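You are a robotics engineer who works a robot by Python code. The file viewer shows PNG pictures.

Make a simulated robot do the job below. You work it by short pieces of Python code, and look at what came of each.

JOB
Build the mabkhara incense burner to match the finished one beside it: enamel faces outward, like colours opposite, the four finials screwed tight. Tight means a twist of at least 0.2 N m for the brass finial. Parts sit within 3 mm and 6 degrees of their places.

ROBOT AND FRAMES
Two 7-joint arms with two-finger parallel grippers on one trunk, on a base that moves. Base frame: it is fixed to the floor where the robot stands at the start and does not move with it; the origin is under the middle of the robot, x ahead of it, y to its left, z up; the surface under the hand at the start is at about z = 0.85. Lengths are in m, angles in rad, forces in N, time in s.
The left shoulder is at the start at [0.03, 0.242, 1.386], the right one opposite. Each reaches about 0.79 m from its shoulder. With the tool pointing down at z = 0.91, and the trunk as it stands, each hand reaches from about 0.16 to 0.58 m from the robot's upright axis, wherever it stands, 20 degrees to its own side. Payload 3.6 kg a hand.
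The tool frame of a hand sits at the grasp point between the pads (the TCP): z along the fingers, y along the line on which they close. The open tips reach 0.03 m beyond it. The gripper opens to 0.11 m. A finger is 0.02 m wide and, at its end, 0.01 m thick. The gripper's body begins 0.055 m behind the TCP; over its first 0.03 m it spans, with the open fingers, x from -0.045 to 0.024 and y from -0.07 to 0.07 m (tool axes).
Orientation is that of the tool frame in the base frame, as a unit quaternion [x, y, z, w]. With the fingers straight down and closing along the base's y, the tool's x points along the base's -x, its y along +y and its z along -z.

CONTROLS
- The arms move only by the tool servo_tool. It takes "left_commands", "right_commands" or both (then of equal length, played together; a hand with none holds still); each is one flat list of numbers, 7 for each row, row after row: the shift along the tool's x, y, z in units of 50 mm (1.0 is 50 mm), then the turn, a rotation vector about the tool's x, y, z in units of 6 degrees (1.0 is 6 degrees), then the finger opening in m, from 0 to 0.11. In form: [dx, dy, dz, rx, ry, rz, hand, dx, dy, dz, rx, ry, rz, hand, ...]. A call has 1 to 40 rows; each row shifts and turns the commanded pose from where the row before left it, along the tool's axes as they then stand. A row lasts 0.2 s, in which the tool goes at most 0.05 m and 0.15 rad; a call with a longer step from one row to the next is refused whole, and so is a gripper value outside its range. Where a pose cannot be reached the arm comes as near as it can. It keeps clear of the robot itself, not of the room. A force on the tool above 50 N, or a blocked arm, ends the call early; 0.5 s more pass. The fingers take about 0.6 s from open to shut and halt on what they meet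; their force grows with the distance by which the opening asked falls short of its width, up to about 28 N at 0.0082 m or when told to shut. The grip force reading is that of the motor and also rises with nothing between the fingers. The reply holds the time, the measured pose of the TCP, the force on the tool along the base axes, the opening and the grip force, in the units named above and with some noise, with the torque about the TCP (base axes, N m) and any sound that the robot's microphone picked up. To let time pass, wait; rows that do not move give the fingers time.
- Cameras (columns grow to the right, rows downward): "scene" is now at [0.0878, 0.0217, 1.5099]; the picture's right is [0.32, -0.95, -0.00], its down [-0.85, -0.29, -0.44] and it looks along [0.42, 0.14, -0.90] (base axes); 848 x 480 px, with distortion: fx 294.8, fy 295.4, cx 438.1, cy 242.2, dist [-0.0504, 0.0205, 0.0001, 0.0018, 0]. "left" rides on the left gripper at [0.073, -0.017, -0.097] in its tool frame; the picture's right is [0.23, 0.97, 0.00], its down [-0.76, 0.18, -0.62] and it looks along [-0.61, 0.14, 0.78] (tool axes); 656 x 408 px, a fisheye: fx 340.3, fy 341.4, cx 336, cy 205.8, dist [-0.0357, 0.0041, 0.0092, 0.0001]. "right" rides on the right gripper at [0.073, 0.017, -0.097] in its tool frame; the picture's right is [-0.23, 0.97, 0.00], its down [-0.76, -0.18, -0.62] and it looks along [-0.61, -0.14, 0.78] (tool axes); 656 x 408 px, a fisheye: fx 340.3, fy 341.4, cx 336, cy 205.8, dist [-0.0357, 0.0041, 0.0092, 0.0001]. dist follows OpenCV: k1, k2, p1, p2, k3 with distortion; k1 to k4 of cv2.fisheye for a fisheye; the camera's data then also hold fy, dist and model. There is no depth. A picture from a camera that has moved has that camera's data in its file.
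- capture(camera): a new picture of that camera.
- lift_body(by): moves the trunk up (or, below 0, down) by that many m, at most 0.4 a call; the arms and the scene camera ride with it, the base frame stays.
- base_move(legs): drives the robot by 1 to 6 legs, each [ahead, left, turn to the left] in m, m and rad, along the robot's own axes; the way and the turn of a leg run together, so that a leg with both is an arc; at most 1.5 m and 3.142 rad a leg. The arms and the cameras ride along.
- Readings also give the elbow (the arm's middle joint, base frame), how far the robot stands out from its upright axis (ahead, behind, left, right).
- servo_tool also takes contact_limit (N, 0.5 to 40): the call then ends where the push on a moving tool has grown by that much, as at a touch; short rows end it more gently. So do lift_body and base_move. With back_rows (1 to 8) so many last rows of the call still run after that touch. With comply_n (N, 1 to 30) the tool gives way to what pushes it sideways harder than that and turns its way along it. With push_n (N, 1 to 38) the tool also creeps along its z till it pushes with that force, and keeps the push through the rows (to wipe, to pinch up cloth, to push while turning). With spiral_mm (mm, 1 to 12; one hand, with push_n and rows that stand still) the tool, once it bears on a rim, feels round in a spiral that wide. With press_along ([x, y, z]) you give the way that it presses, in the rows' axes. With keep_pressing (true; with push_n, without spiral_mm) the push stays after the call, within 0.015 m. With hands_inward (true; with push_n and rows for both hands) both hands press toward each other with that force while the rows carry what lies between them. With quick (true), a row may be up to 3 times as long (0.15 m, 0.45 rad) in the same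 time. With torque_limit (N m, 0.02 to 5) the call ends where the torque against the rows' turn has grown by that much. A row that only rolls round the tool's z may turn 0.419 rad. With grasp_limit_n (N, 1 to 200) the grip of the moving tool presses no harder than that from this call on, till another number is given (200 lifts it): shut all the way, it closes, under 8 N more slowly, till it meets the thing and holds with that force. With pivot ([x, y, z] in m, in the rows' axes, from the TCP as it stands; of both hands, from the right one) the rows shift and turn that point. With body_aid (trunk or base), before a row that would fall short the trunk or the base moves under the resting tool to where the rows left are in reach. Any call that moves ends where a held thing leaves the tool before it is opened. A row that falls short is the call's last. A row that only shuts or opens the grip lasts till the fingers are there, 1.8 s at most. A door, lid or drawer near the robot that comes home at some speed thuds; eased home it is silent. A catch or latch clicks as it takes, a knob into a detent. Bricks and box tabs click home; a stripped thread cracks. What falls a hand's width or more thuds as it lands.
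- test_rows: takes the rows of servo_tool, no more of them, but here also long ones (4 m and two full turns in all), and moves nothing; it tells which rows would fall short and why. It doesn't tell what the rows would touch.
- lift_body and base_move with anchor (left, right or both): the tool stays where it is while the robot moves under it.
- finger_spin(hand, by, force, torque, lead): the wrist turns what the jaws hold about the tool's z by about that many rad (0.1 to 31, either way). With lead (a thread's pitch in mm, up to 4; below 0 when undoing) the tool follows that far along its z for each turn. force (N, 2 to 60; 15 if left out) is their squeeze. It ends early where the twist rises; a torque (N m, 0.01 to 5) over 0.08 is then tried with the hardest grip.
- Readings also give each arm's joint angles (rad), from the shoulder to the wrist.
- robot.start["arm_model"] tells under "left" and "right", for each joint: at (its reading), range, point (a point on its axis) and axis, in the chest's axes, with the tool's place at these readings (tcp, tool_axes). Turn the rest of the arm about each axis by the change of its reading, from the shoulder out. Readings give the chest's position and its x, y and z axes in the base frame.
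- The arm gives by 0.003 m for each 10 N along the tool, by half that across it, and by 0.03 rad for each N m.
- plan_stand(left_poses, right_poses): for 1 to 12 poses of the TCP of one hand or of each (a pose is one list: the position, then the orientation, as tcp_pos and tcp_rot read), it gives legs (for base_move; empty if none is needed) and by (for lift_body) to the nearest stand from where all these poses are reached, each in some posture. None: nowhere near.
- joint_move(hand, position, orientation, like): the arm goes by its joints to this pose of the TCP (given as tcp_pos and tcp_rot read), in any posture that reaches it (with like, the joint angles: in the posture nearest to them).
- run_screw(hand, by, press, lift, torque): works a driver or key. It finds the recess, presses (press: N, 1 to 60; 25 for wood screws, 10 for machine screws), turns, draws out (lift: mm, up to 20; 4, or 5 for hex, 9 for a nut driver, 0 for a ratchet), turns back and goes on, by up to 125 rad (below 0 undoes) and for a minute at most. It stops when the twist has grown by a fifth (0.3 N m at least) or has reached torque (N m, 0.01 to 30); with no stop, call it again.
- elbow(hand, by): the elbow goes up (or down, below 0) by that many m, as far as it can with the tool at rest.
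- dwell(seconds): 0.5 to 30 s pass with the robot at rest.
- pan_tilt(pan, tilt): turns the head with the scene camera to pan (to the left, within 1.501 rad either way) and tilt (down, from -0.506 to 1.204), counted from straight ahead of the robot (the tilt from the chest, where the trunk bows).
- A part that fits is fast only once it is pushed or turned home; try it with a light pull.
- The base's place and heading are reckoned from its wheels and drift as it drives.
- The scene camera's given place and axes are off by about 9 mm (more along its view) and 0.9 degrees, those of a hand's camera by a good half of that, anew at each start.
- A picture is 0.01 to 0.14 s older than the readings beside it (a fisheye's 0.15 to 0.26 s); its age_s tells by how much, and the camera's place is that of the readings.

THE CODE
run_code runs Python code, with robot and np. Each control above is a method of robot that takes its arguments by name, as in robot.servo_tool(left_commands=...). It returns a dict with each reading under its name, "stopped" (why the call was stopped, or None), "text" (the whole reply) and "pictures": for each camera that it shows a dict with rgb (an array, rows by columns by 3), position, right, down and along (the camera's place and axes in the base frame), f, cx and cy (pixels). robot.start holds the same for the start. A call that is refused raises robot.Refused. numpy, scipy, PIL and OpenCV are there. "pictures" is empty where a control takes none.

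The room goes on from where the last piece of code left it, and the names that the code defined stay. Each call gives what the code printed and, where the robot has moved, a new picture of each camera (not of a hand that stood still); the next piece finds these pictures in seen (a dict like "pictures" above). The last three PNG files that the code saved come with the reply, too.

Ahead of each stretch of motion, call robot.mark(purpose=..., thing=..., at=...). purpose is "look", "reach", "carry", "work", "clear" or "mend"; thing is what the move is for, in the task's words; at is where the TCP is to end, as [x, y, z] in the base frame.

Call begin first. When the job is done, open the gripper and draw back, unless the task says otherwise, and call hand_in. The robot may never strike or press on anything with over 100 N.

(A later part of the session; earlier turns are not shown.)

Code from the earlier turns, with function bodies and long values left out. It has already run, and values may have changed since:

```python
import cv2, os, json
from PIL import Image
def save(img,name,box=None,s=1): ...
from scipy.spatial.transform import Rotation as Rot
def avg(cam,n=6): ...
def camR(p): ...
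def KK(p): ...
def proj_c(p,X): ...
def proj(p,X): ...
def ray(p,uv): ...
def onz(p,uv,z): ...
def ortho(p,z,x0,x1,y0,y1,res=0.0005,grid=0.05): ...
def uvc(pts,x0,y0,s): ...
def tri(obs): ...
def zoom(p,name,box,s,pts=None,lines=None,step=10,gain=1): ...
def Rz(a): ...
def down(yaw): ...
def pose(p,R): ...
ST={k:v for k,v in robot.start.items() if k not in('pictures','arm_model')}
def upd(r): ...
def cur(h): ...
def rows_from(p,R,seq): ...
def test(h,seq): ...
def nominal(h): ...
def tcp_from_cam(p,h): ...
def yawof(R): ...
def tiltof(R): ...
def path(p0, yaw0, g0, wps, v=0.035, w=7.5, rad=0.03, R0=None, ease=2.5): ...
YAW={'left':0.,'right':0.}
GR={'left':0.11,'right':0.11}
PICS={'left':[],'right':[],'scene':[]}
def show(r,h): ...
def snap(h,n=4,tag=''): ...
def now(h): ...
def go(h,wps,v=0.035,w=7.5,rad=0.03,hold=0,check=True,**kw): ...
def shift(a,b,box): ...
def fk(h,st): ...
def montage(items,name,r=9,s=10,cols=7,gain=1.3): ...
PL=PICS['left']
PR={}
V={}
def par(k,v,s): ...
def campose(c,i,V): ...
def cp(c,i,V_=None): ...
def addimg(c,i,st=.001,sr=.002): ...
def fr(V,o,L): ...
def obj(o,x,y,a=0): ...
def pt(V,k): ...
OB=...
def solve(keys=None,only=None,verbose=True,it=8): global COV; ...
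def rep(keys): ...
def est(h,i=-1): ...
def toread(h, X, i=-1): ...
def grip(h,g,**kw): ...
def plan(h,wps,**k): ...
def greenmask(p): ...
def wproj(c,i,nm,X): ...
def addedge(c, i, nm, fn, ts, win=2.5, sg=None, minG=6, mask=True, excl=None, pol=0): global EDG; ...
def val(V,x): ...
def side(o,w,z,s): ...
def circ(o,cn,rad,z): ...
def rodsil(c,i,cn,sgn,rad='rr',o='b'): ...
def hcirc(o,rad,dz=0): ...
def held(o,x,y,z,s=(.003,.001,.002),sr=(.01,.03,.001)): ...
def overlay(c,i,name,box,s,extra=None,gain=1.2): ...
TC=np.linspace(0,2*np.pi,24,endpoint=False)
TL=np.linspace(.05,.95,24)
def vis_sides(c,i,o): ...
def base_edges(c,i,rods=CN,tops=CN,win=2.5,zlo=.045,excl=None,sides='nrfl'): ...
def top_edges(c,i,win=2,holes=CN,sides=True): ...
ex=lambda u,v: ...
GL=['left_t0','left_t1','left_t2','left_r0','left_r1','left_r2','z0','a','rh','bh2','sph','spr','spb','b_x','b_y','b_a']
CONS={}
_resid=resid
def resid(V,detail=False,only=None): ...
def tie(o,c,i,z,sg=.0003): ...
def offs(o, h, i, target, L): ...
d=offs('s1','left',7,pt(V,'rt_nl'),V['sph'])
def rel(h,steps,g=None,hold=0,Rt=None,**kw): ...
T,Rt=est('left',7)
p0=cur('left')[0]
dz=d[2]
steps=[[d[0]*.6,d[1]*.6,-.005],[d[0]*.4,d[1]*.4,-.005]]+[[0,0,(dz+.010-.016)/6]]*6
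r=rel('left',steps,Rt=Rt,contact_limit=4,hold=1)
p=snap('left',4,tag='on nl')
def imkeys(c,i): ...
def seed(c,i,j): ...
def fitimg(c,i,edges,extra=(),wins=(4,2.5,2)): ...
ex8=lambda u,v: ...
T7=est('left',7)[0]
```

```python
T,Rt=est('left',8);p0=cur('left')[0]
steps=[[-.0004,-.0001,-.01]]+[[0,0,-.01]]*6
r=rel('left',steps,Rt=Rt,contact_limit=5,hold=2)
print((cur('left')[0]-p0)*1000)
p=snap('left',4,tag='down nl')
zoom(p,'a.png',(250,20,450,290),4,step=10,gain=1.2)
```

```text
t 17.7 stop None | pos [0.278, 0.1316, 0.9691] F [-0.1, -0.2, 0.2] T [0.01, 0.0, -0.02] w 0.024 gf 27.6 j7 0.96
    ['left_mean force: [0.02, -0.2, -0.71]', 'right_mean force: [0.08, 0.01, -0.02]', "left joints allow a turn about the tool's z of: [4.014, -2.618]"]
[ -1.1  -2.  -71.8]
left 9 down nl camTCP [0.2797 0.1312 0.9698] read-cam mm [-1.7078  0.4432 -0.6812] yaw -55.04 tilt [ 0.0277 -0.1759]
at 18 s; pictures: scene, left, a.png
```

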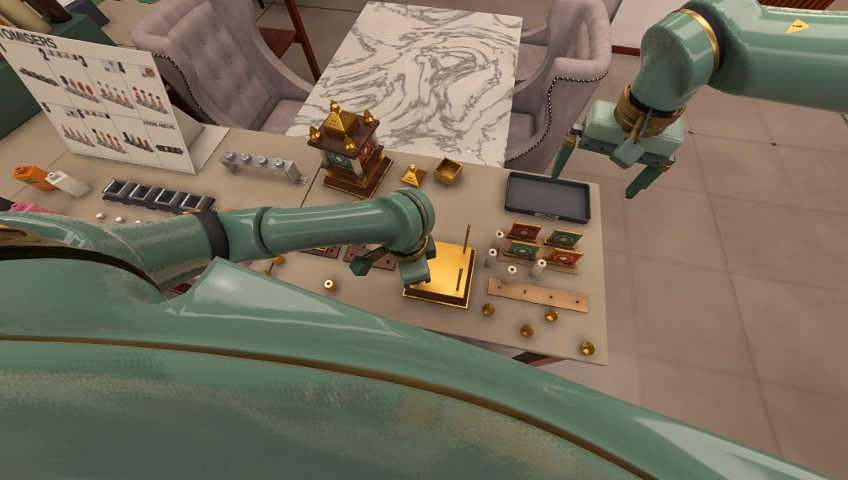

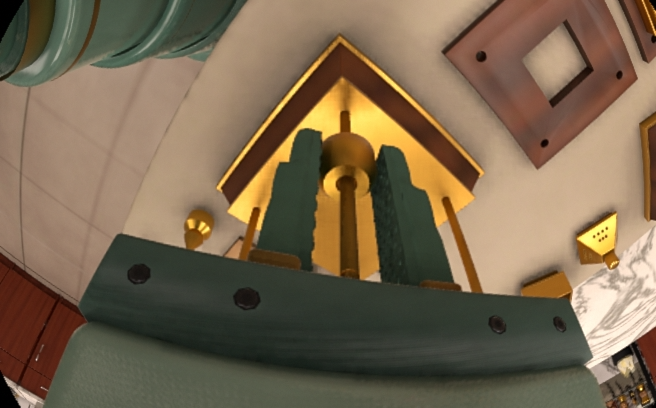

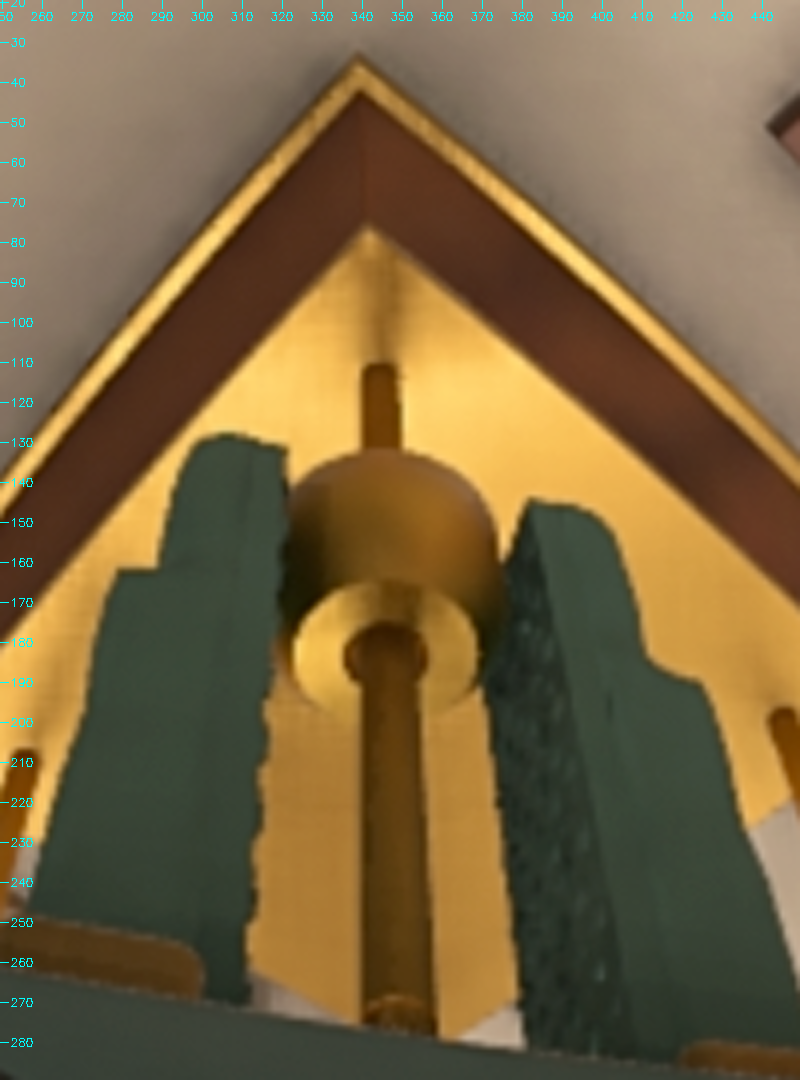

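```python
addimg('left',8,.002,.003)
seed('left',9,7)
ex9=lambda u,v:(310<u<385 and 129<v<200)
fitimg('left',9,lambda w:(base_edges('left',9,tops=[],excl=ex9,sides='nl',win=w,rods=['nl','fl','nr']),top_edges('left',9,win=w)))
solve()
for i in (0,5,7,9): rep(imkeys('left',i)); print('   read-T',(np.array(PL[i]['st']['left_tcp_pos'])-est('left',i)[0])*1000)
rep(GL)
ZS=V['z0']+.037
tgt=toread('left',[V['sp2_x'],V['sp2_y'],ZS],5);print(tgt)
p0=cur('left')[0]
robot.mark(purpose='clear',thing='brass spacer',at=list(map(float,p0)))
r=grip('left',0.05)
robot.mark(purpose='reach',thing='second brass spacer',at=list(map(float,tgt)))
bk=np.array([np.cos(np.radians(125)),np.sin(np.radians(125)),0])
r=go('left',[(p0+bk*.04+[0,0,.012],-55,.05),(tgt+[0,0,.05],-55,.05),(tgt,-55,.05)],hold=2,rad=.035)
p=snap('left',4,tag='at sp2')
zoom(p,'a.png',(250,70,450,230),5,step=10,gain=1.3)
```

```text
rms 0.5 med 0.27 prior chi2 0.8
left#9_t0=-0.73±0.09  left#9_t1=0.43±0.07  left#9_t2=-0.22±0.20  left#9_r0=-0.01±0.05  left#9_r1=-0.06±0.06  left#9_r2=-0.01±0.02
T [278.9815 131.5901 969.5654] read-T [-0.9815  0.0099 -0.4654]
rms 0.53 med 0.24 prior chi2 33.9
left#0_t0=-0.12±0.81  left#0_t1=0.35±0.74  left#0_t2=-0.71±0.78  left#0_r0=-0.01±0.10  left#0_r1=-0.01±0.10  left#0_r2=-0.01±0.11
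   read-T [-0.2496  2.3125  0.3413]
left#5_t0=-0.43±0.51  left#5_t1=-0.19±0.49  left#5_t2=-0.14±0.61  left#5_r0=-0.03±0.08  left#5_r1=0.05±0.07  left#5_r2=-0.05±0.08
   read-T [-0.0978  2.195   1.0913]
left#7_t0=-0.43±0.49  left#7_t1=-0.64±0.49  left#7_t2=-0.78±0.54  left#7_r0=-0.02±0.07  left#7_r1=-0.06±0.07  left#7_r2=-0.04±0.06
   read-T [-1.1595  1.8304 -0.061 ]
left#9_t0=-0.57±0.48  left#9_t1=0.37±0.48  left#9_t2=-0.37±0.51  left#9_r0=-0.03±0.07  left#9_r1=-0.05±0.07  left#9_r2=-0.00±0.06
   read-T [-1.1329  0.0718 -0.313 ]
left_t0=-0.40±0.45  left_t1=-3.58±0.25  left_t2=-0.35±0.80  left_r0=0.22±0.06  left_r1=-0.51±0.07  left_r2=0.17±0.13  z0=851.12±1.24  a=45.87±0.14  rh=168.26±0.65  bh2=39.21±0.52  sph=25.74±0.89  spr=9.00±0.09  spb=4.16±0.06  b_x=331.63±0.69  b_y=90.49±0.64  b_a=7.32±0.13
[0.2143 0.3225 0.8892]
t 18.2 stop None | pos [0.2778, 0.1313, 0.9692] F [-0.4, 0.3, -0.9] T [0.05, 0.03, -0.03] w 0.0504 gf 0.0 j7 0.963
    ['left_mean force: [-0.04, -0.11, -0.3]', 'right_mean force: [-0.05, -0.01, 0.07]', "left joints allow a turn about the tool's z of: [4.014, -2.618]"]
t 20.7 stop None | pos [0.2149, 0.3248, 0.8898] F [0.3, -0.5, 0.3] T [-0.03, -0.01, 0.02] w 0.0504 gf 0.0 j7 0.351
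    ['left_mean force: [-0.15, 0.16, 0.16]', 'right_mean force: [-0.14, -0.33, -0.36]', "left joints allow a turn about the tool's z of: [3.491, -3.491]"]
left 10 at sp2 camTCP [0.2158 0.324  0.8904] read-cam mm [-0.8876  0.8479 -0.6333] yaw -55.14 tilt [-0.2244 -0.0583]
at 21 s; pictures: scene, left, a.png
```

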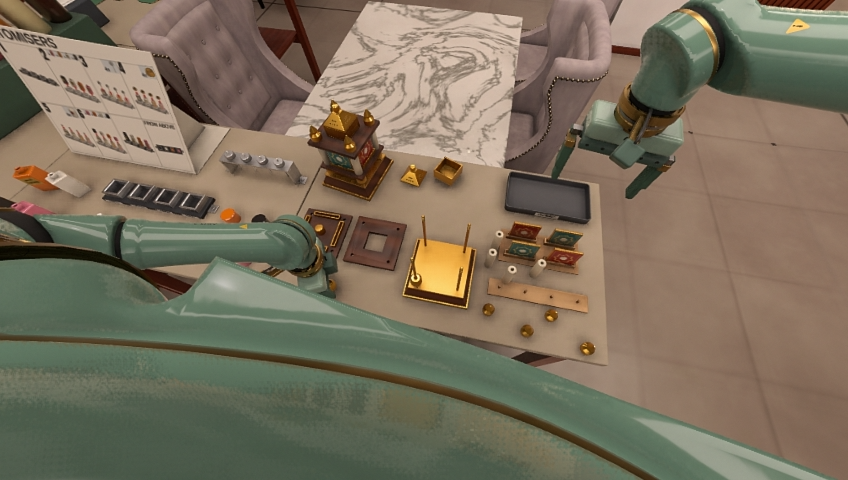

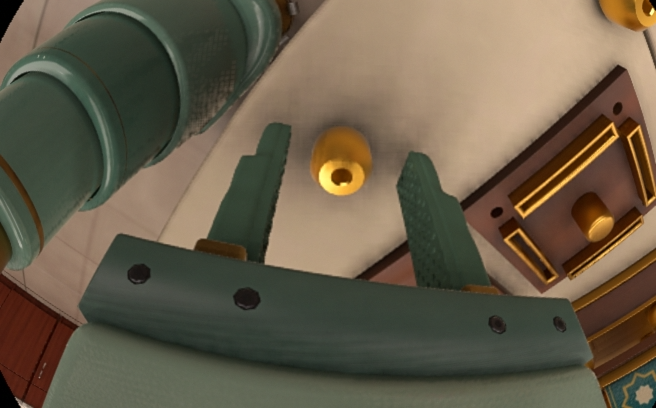

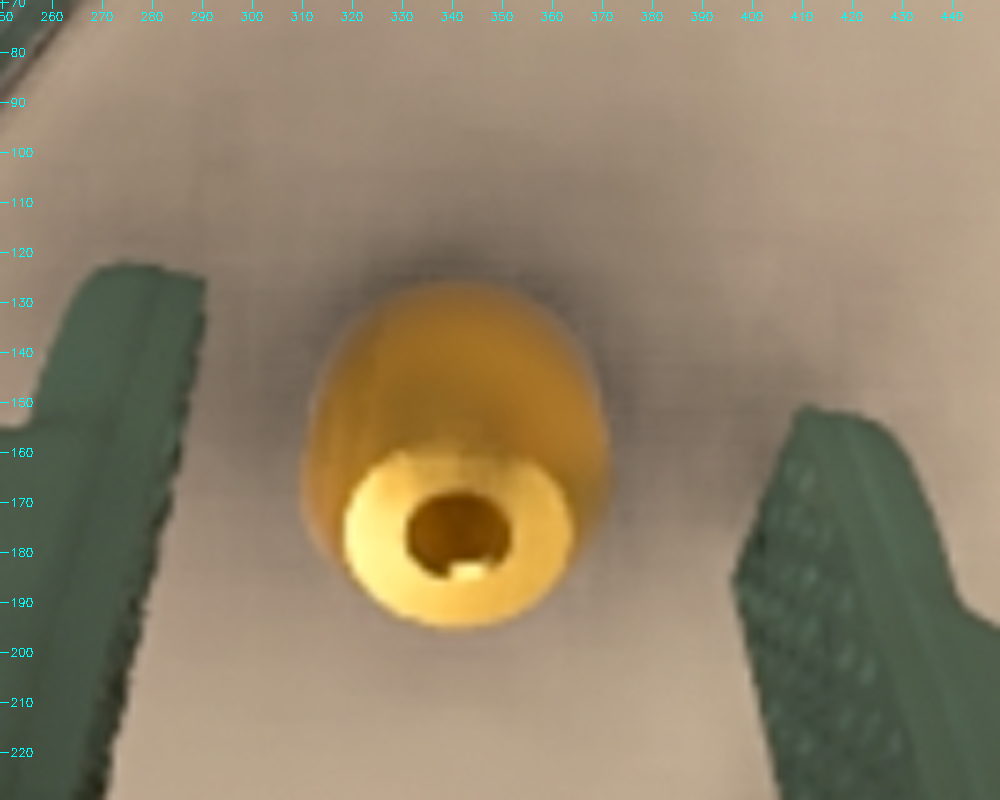

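```python
def spacer_to(o,spn,cn,uv,yaw=-55,via=None):
    grip('left',0.0);w=ST['left_gripper_width'];assert 0.021<w<0.027,w
    p=snap('left',4,tag='gripped '+o);ig=len(PL)-1;addimg('left',ig)
    T,Rt=est('left',ig);X=Rt.T@(onz(cp('left',ig),[uv],V['z0']+V['sph'])[0]-T);print('in hand before',X*1000)
    held(o,X[0],-.0003,X[2]);tie(o,'left',ig,'sph')
    for w in(5,2.5):
        addedge('left',ig,'H'+o+'o',hcirc(o,'spr'),TC,w,mask=False);addedge('left',ig,'H'+o+'i',hcirc(o,'spb'),TC,min(w,3.5),mask=False)
        solve(hkeys(o),only={('left',ig)})
    rep(hkeys(o))
    tgt=pt(V,'rt_'+cn)+[0,0,.028]-down(yaw)@[V[o+'_X'],V[o+'_Y'],V[o+'_Z']+V['sph']]+OFF['left']
    robot.mark(purpose='carry',thing='brass spacer',at=[float(tgt[0]),float(tgt[1]),0.969])
    p0=cur('left')[0];dd=tgt-p0;dd[2]=0;L=np.linalg.norm(dd);u=dd/L
    wps=[(p0+[0,0,.04],YAW['left'],0),(np.r_[(p0+u*via)[:2],tgt[2]+.004],yaw,0),(tgt,yaw,0)]
    go('left',wps,rad=.05,hold=2)
    p=snap('left',6,tag='over '+cn);return len(PL)-1
def hkeys(o): return [o+'_'+k for k in('X','Y','Z','r0','r1')]
OFF={'left':np.array([-.0007,.0013,0])}
i=spacer_to('s2','sp2','fr',(341.3,176.7),via=.1)
zoom(PL[i],'a.png',(200,0,560,290),4,step=20,gain=1.2)
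```

```text
t 21.3 stop None | pos [0.2152, 0.3249, 0.8893] F [-0.7, 0.3, -0.1] T [-0.02, -0.01, -0.01] w 0.0249 gf 28.2 j7 0.349
    ['left_mean force: [0.32, 0.04, 0.21]', 'right_mean force: [-0.07, 0.18, -0.37]', "left joints allow a turn about the tool's z of: [3.491, -3.491]"]
left 11 gripped s2 camTCP [0.2161 0.3242 0.89  ] read-cam mm [-0.9273  0.7321 -0.6908] yaw -55.16 tilt [-0.2535 -0.0417]
in hand before [ 0.2051 -2.48   13.1398]
rms 1.24 med 0.31 prior chi2 0.0
rms 0.7 med 0.31 prior chi2 0.0
s2_X=0.04±0.19  s2_Y=-0.47±0.08  s2_Z=13.24±0.28  s2_r0=-0.04±0.35  s2_r1=0.03±0.41
t 24.8 stop None | pos [0.3818, 0.0518, 1.0876] F [1.3, 0.2, -0.8] T [-0.03, -0.01, 0.01] w 0.0249 gf 27.7 j7 1.197
    ['left_mean force: [0.39, 0.23, -0.69]', 'right_mean force: [0.31, 0.58, 0.18]', "left joints allow a turn about the tool's z of: [4.363, -1.92]"]
left 12 over fr camTCP [0.3829 0.0491 1.0869] read-cam mm [-1.0657  2.6962  0.7458] yaw -55.03 tilt [ 0.1742 -0.0959]
at 25 s; pictures: scene, left, a.png
```

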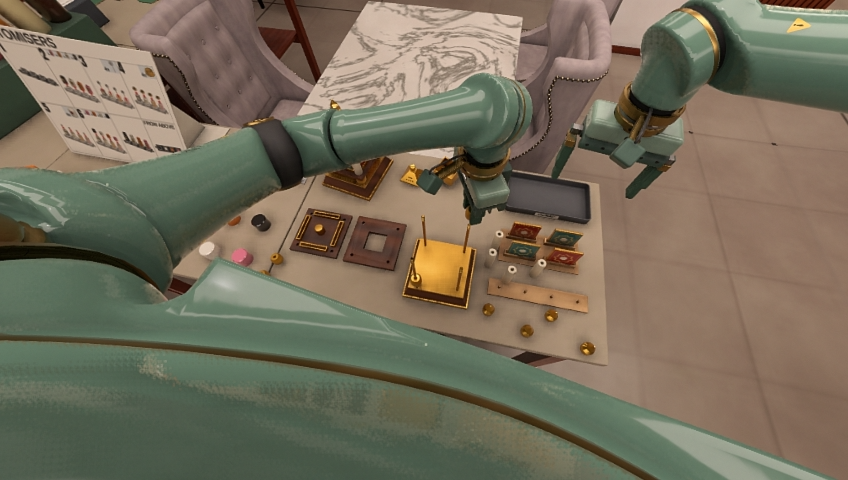

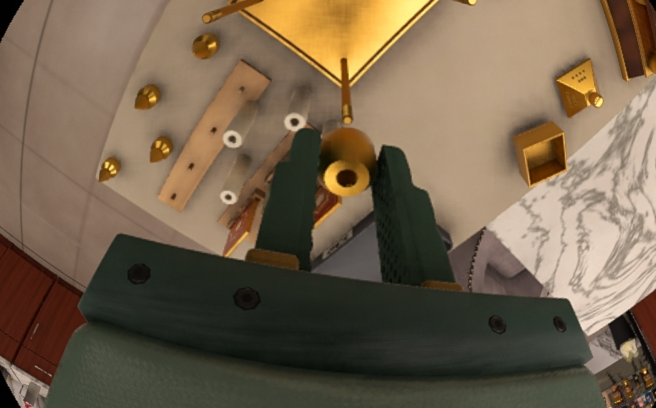

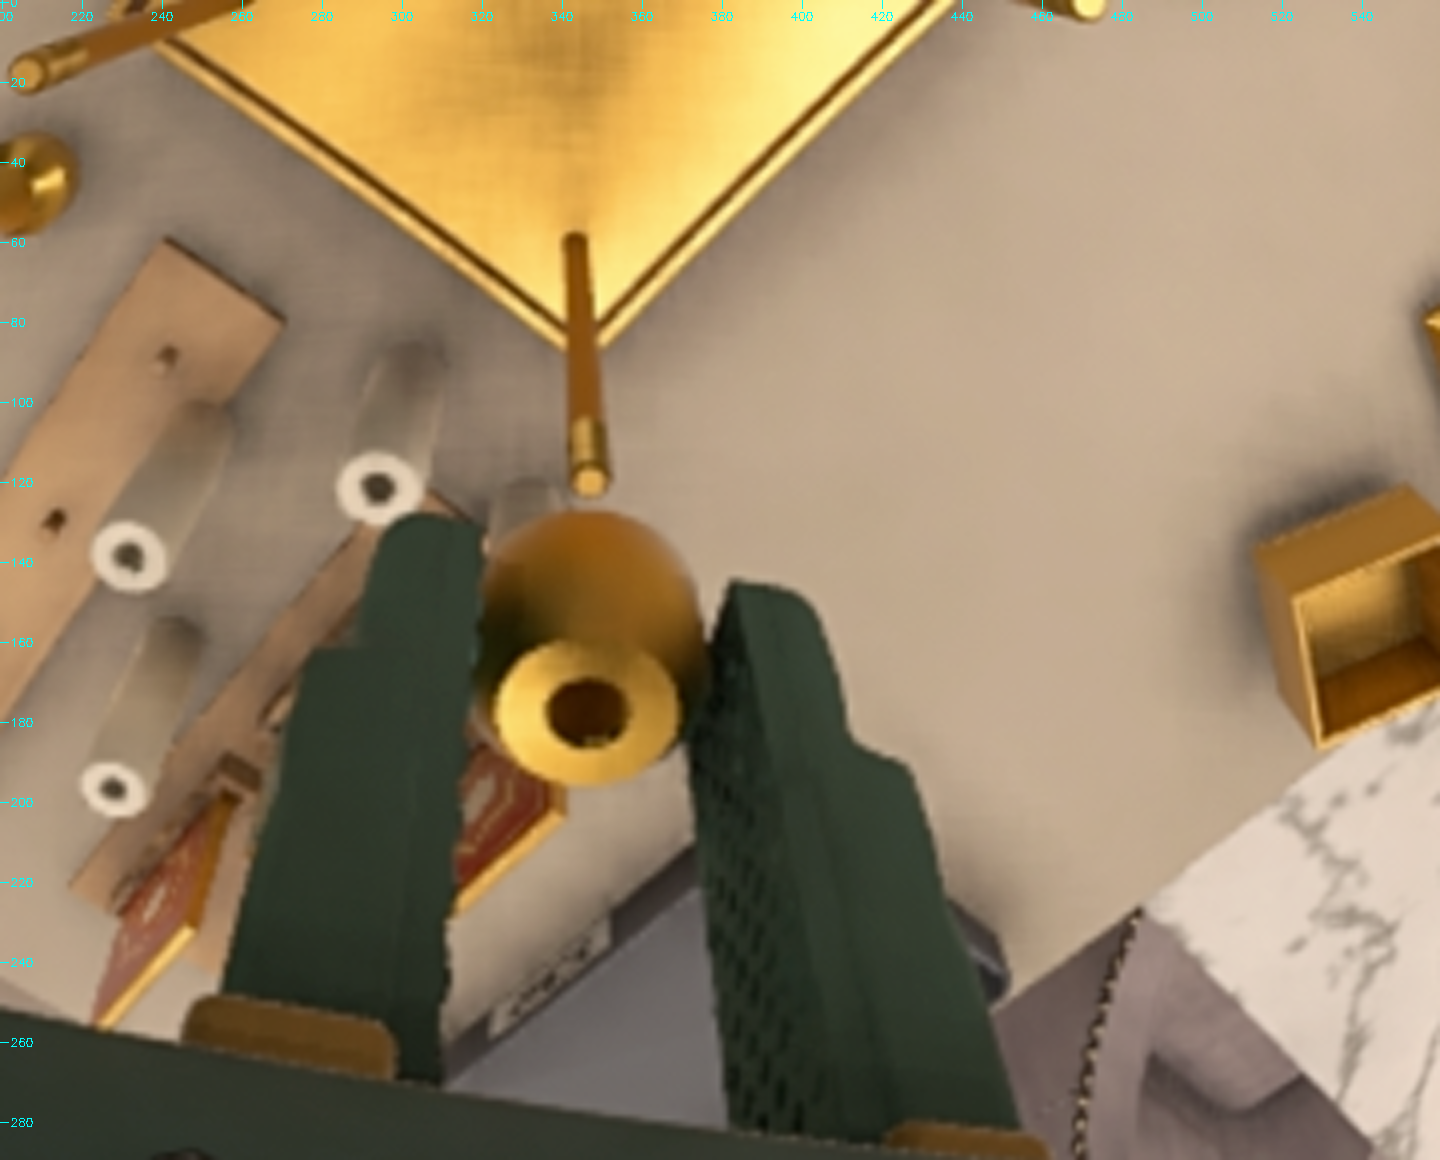

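```python
i=12;addimg('left',i,.0012,.002)
OB[('left',i)]={'rt_fr':(347,119.7),'rt_nr':(206.5,18),'rt_fl':(471.8,1.2)}
solve(imkeys('left',i),only={('left',i)})
exs=lambda u,v:(310<u<385 and 125<v<200)
def e12(w):
    base_edges('left',i,tops=['fr','nr'],rods=['fr','nr'],excl=exs,sides='',win=w)
    for s in 'rf': addedge('left',i,'b1'+s,side('b','bs','bh1',s),TL,1.5,excl=lambda u,v:abs(u-345)<8)
    addedge('left',i,'Hs2o',hcirc('s2','spr'),TC,2,mask=False);addedge('left',i,'Hs2i',hcirc('s2','spb'),TC,2,mask=False)
fitimg('left',i,e12,wins=(2,2))
overlay('left',i,'a.png',(190,0,500,210),4)
d=offs('s2','left',i,pt(V,'rt_fr'),V['sph']);print(d*1000)
print([x for x in resid(V,True) if x[1]==i and x[0]=='left'])
```

```text
rms 0.47 med 0.19 prior chi2 1.6
rms 0.53 med 0.28 prior chi2 2.4
rms 0.62 med 0.29 prior chi2 2.3
left#12_t0=-0.81±0.12  left#12_t1=0.94±0.12  left#12_t2=0.76±0.20  left#12_r0=0.10±0.05  left#12_r1=0.04±0.05  left#12_r2=-0.02±0.05
T [ 382.0525   50.0437 1087.6103] read-T [-0.2525  1.7563 -0.0103]
[  1.2257   1.0073 -29.2502]
[('left', 12, 'rt_fr', array([0.0604, 0.314 ])), ('left', 12, 'rt_nr', array([-0.1274,  0.2224])), ('left', 12, 'rt_fl', array([-0.5124, -0.7269])), ('left', 12, 'rodfr-1', array([ 0.1236,  0.5008, 20.    ])), ('left', 12, 'rodfr1', array([-0.2063,  0.4515, 20.    ])), ('left', 12, 'rodnr-1', array([-0.1267,  0.4111,  6.    ])), ('left', 12, 'rodnr1', array([ 0.2127,  0.1845, 16.    ])), ('left', 12, 'rtopfr', array([ 0.2002,  0.1853, 12.    ])), ('left', 12, 'rtopnr', array([ 0.0084,  0.1749, 12.    ])), ('left', 12, 'b1r', array([-0.0131,  0.1481, 22.    ])), ('left', 12, 'b1f', array([ 0.1302,  0.0853, 20.    ])), ('left', 12, 'Hs2o', array([-0.1048,  0.3401, 21.    ])), ('left', 12, 'Hs2i', array([ 0.0542,  0.2929, 24.    ]))]
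at 25 s; pictures: a.png
```

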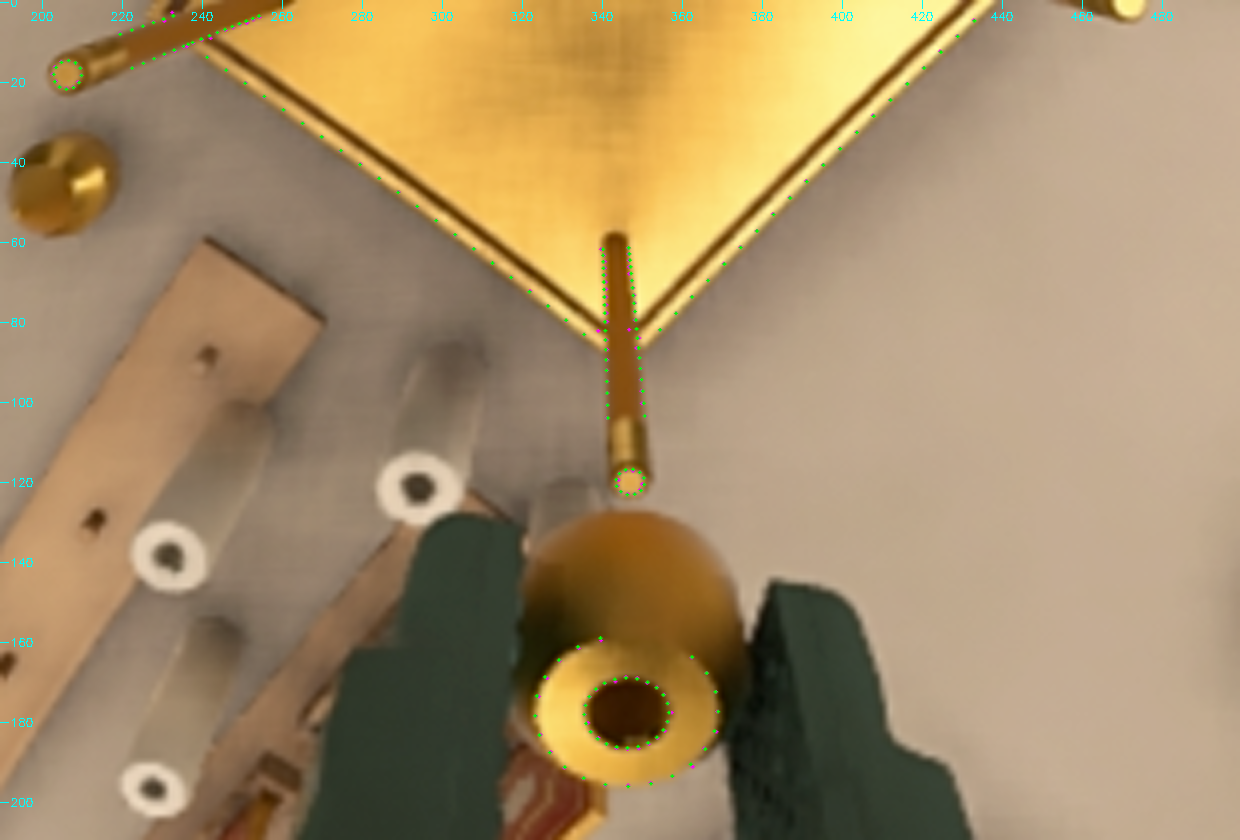

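```python
def thread(h,i,d,zend,lim=4,step=.01,hold=2):
    T,Rt=est(h,i);p0=cur(h)[0];tot=T[2]-zend
    n=int(np.ceil((tot-.01)/step))
    steps=[[d[0]*.6,d[1]*.6,-.005],[d[0]*.4,d[1]*.4,-.005]]+[[0,0,-(tot-.01)/n]]*n
    rows=[]
    for s in steps: rows+=list(Rt.T@np.array(s)/.05)+[0,0,0,GR[h]]
    t=robot.test_rows(**{h+'_commands':[float(x) for x in rows]})['text'];assert 'every row' in t,t
    r=rel(h,steps,Rt=Rt,contact_limit=lim,hold=hold)
    print('moved',(cur(h)[0]-p0)*1000,'asked',np.sum(steps,0)*1000);return r
r=thread('left',12,d,.9695)
p=snap('left',4,tag='down fr')
zoom(p,'a.png',(150,0,560,290),3,step=20,gain=1.2)
```

```text
t 26.9 stop stopped in row 5 (left hand): the force on the tool changed by as much as was asked; the commanded pose now lies on the row's line, as far along as the tool got | pos [0.3829, 0.0512, 1.0588] F [-0.9, -0.1, -0.3] T [0.01, 0.02, -0.02] w 0.0249 gf 28.3 j7 1.11
    ["left joints allow a turn about the tool's z of: [4.189, -1.92]", "stopped in row 5 (left hand): the force on the tool changed by as much as was asked; the commanded pose now lies on the row's line, as far along as the tool got"]
moved [  1.1  -0.6 -28.8] asked [   1.2257    1.0073 -118.1103]
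left 13 down fr camTCP [0.3849 0.0506 1.0579] read-cam mm [-2.0463  0.6394  0.9445] yaw -55.06 tilt [ 0.122  -0.0416]
at 27 s; pictures: scene, left, a.png
```

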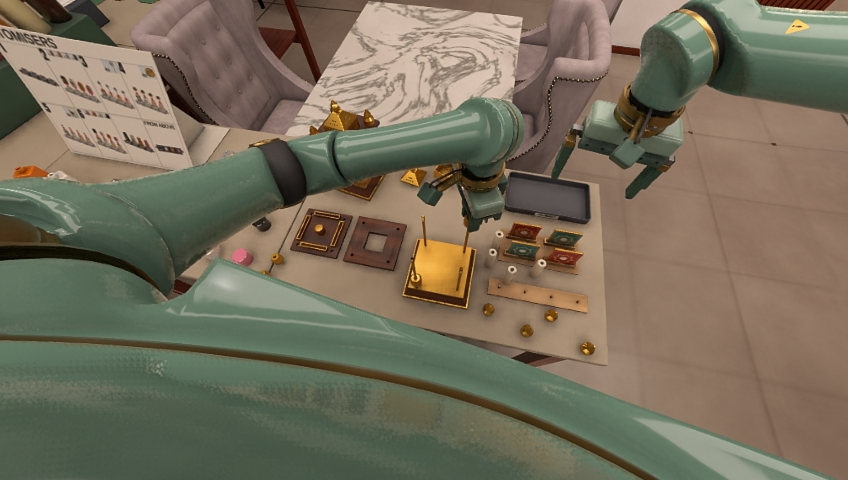

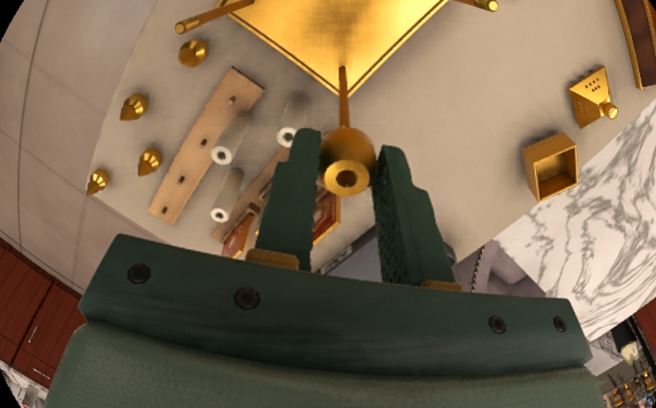

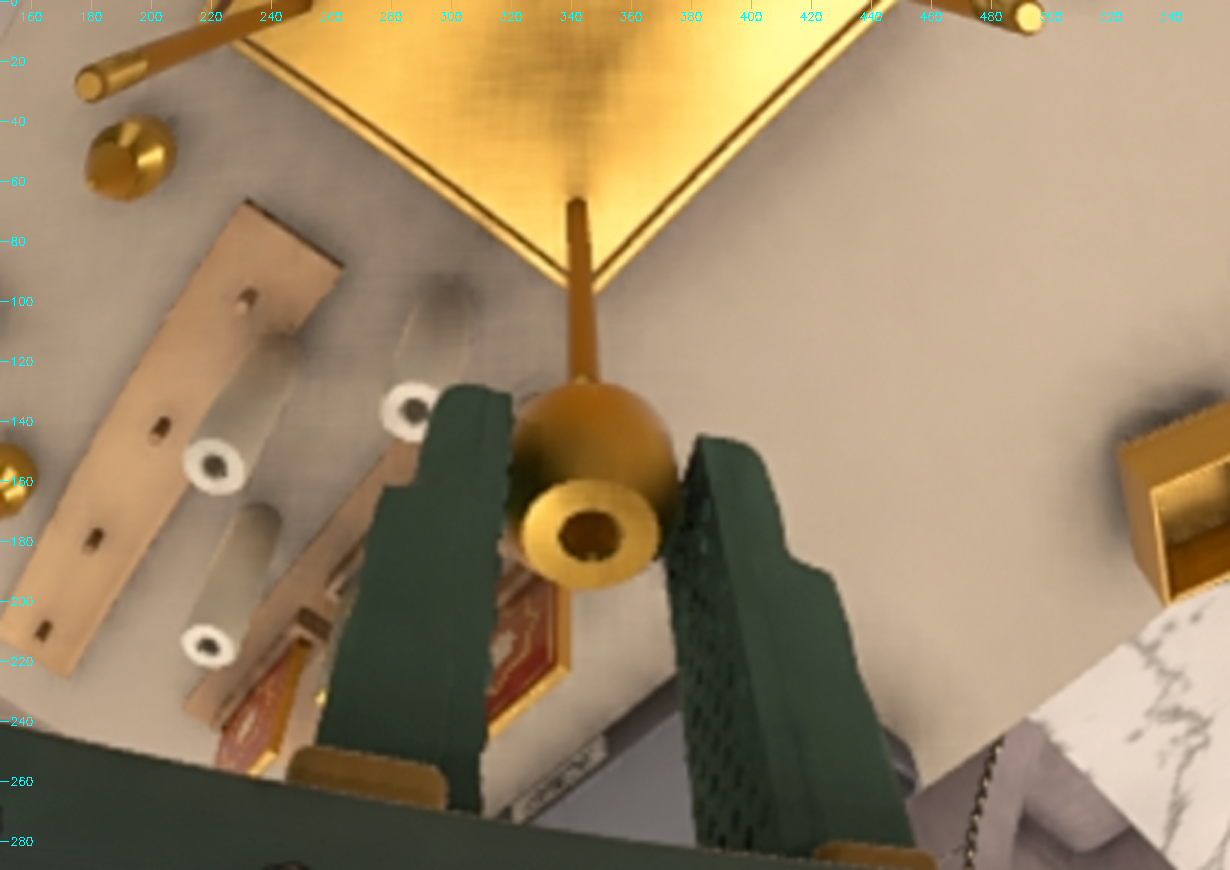

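```python
i=13;addimg('left',i,.0012,.002)
OB[('left',i)]={'rt_nr':(179.8,27.7),'rt_fl':(492.5,5.5)}
solve(imkeys('left',i),only={('left',i)})
held('s2b',V['s2_X'],V['s2_Y'],V['s2_Z'],s=(.001,.0005,.0003),sr=(.005,.05,.001))
def e13(w):
    base_edges('left',i,tops=['fl','nr'],rods=['fr','nr'],excl=exs,sides='',win=w)
    for s in 'rf': addedge('left',i,'b1'+s,side('b','bs','bh1',s),TL,1.5,excl=lambda u,v:abs(u-345)<8)
    addedge('left',i,'Hs2o',hcirc('s2b','spr'),TC,2,mask=False);addedge('left',i,'Hs2i',hcirc('s2b','spb'),TC,2,mask=False)
fitimg('left',i,e13,wins=(3,2,2),extra=hkeys('s2b'))
overlay('left',i,'a.png',(170,0,510,210),4)
d=offs('s2','left',i,pt(V,'rt_fr'),V['sph']);print(d*1000,est('left',i)[1].T@d*1000)
d=offs('s2b','left',i,pt(V,'rt_fr'),V['sph']);print(d*1000)
print(shift(PL[12]['rgb'],PL[13]['rgb'],(328,165,366,193)))
A=PL[12]['rgb'][115:205,305:390];B=PL[13]['rgb'][115:205,305:390];C=PL[7]['rgb'][115:205,305:390];D=PL[11]['rgb'][115:205,305:390]
save(np.hstack([C,D,A,B]),'b.png',s=4)
```

```text
rms 0.18 med 0.12 prior chi2 1.9
rms 0.62 med 0.31 prior chi2 2.2
rms 0.6 med 0.3 prior chi2 2.2
left#13_t0=-1.38±0.08  left#13_t1=0.42±0.09  left#13_t2=0.52±0.13  left#13_r0=0.00±0.05  left#13_r1=0.00±0.04  left#13_r2=-0.04±0.04  s2b_X=-0.20±0.20  s2b_Y=-0.35±0.08  s2b_Z=13.23±0.28  s2b_r0=0.02±0.28  s2b_r1=1.57±0.94
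T [ 383.5672   50.9818 1058.3732] read-T [-0.6672  0.2182  0.4268]
[-0.2794  0.0967 -0.0133] [ 0.2392 -0.1738  0.0127]
[-0.0925 -0.3203 -0.0366]
(array([-0.0848,  0.5771], dtype=float32), 0.9338625130916447)
at 27 s; pictures: a.png, b.png
```

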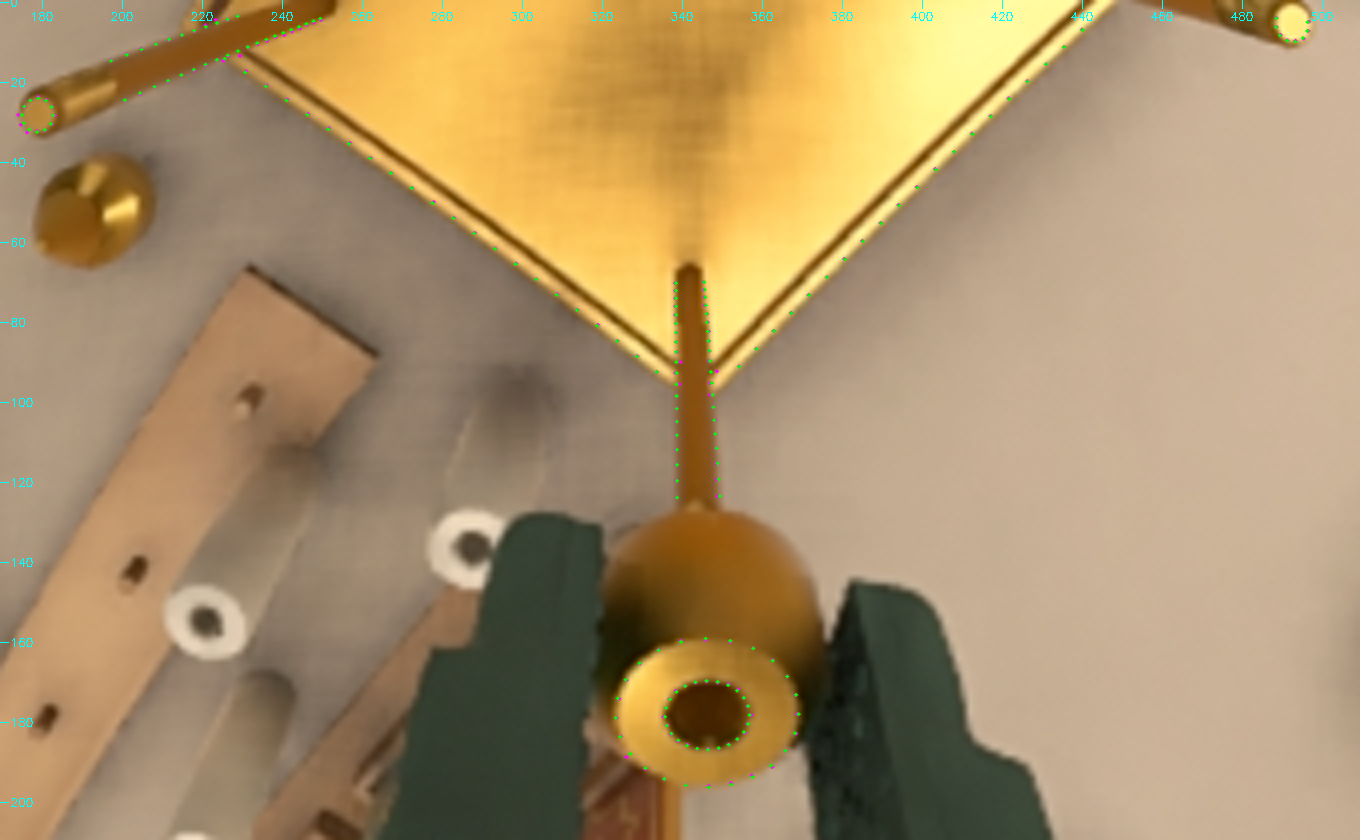

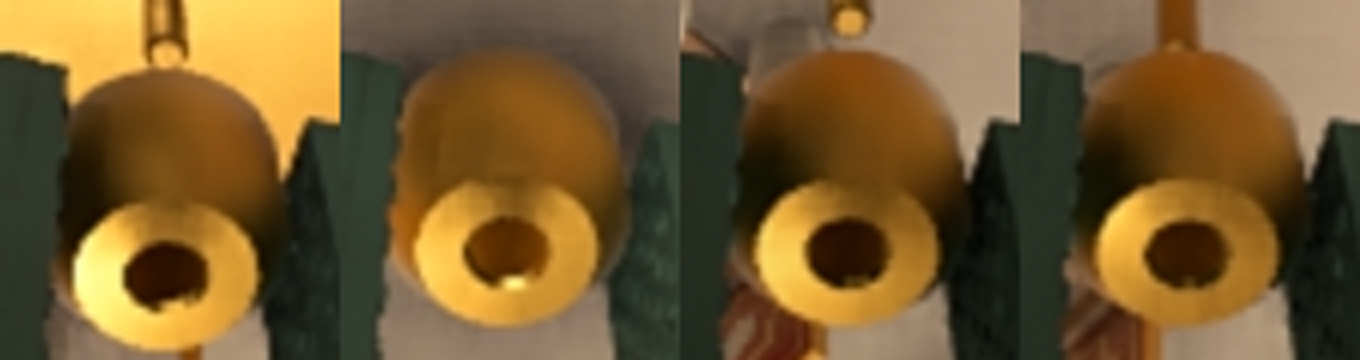

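```python
tt=np.linspace(0,2*np.pi,60)
ims=[]
for i,o,cn in((7,'s1','nl'),(8,'s1','nl'),(9,'s1','nl'),(12,'s2','fr'),(13,'s2','fr')):
    exx=[('H',hcirc(o,'spr','sph')(V,tt)),('H',hcirc(o,'spb','sph')(V,tt)),('w',circ('b',cn,'rr','rh')(V,tt)),('H',hcirc(o,.0128,lambda V:V['sph']/2)(V,tt))]
    overlay('left',i,'tmp.png',(312,105,382,205),7,extra=exx);ims.append(np.array(Image.open('tmp.png')))
os.remove('tmp.png')
save(np.hstack(ims[:3]),'a.png');save(np.hstack(ims[3:]),'b.png')
```

```text
at 27 s; pictures: a.png, b.png
```

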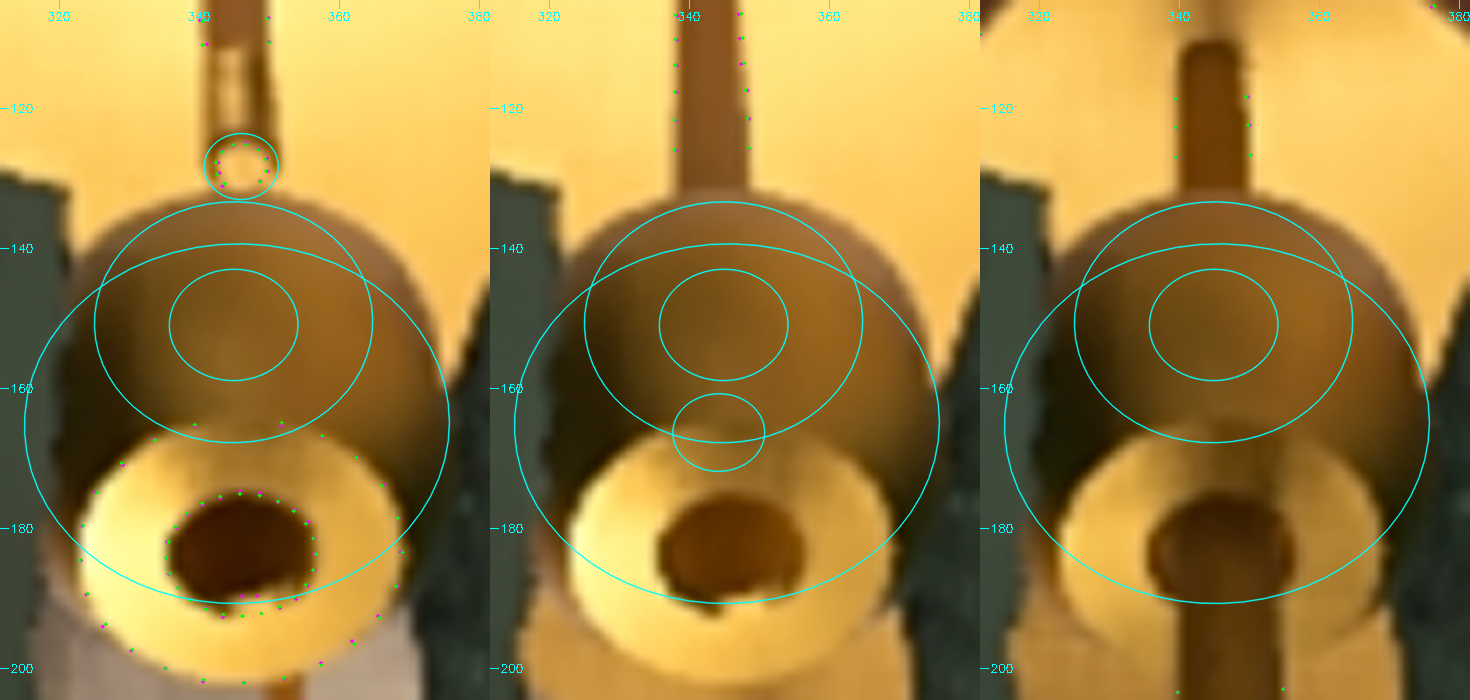

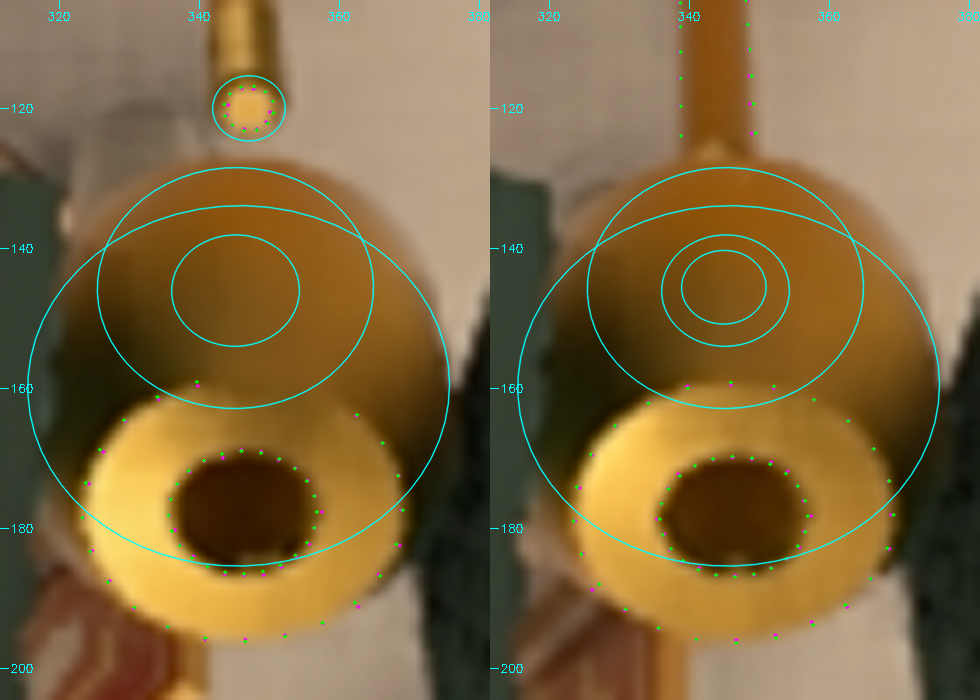

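```python
T,Rt=est('left',13);p0=cur('left')[0]
steps=[[-.0003,.0002,-.001],[0,0,-.002],[0,0,-.003],[0,0,-.004]]+[[0,0,-(T[2]-.9695-.01)/8]]*8
r=rel('left',steps,Rt=Rt,contact_limit=6,hold=2)
print((cur('left')[0]-p0)*1000)
p=snap('left',4,tag='down fr')
zoom(p,'a.png',(150,0,560,290),3,step=20,gain=1.2)
```

```text
t 31.4 stop None | pos [0.3817, 0.0521, 0.969] F [-3.9, -0.6, 1.4] T [0.0, 0.07, 0.02] w 0.0249 gf 28.2 j7 0.815
    ['left_mean force: [-3.69, 0.45, 0.84]', 'right_mean force: [0.06, 0.04, -0.05]', "left joints allow a turn about the tool's z of: [3.84, -2.443]"]
[ -1.2   0.9 -89.8]
left 14 down fr camTCP [0.3834 0.0519 0.9687] read-cam mm [-1.6969  0.1946  0.2615] yaw -55.16 tilt [-0.0311 -0.192 ]
at 31 s; pictures: scene, left, a.png
```

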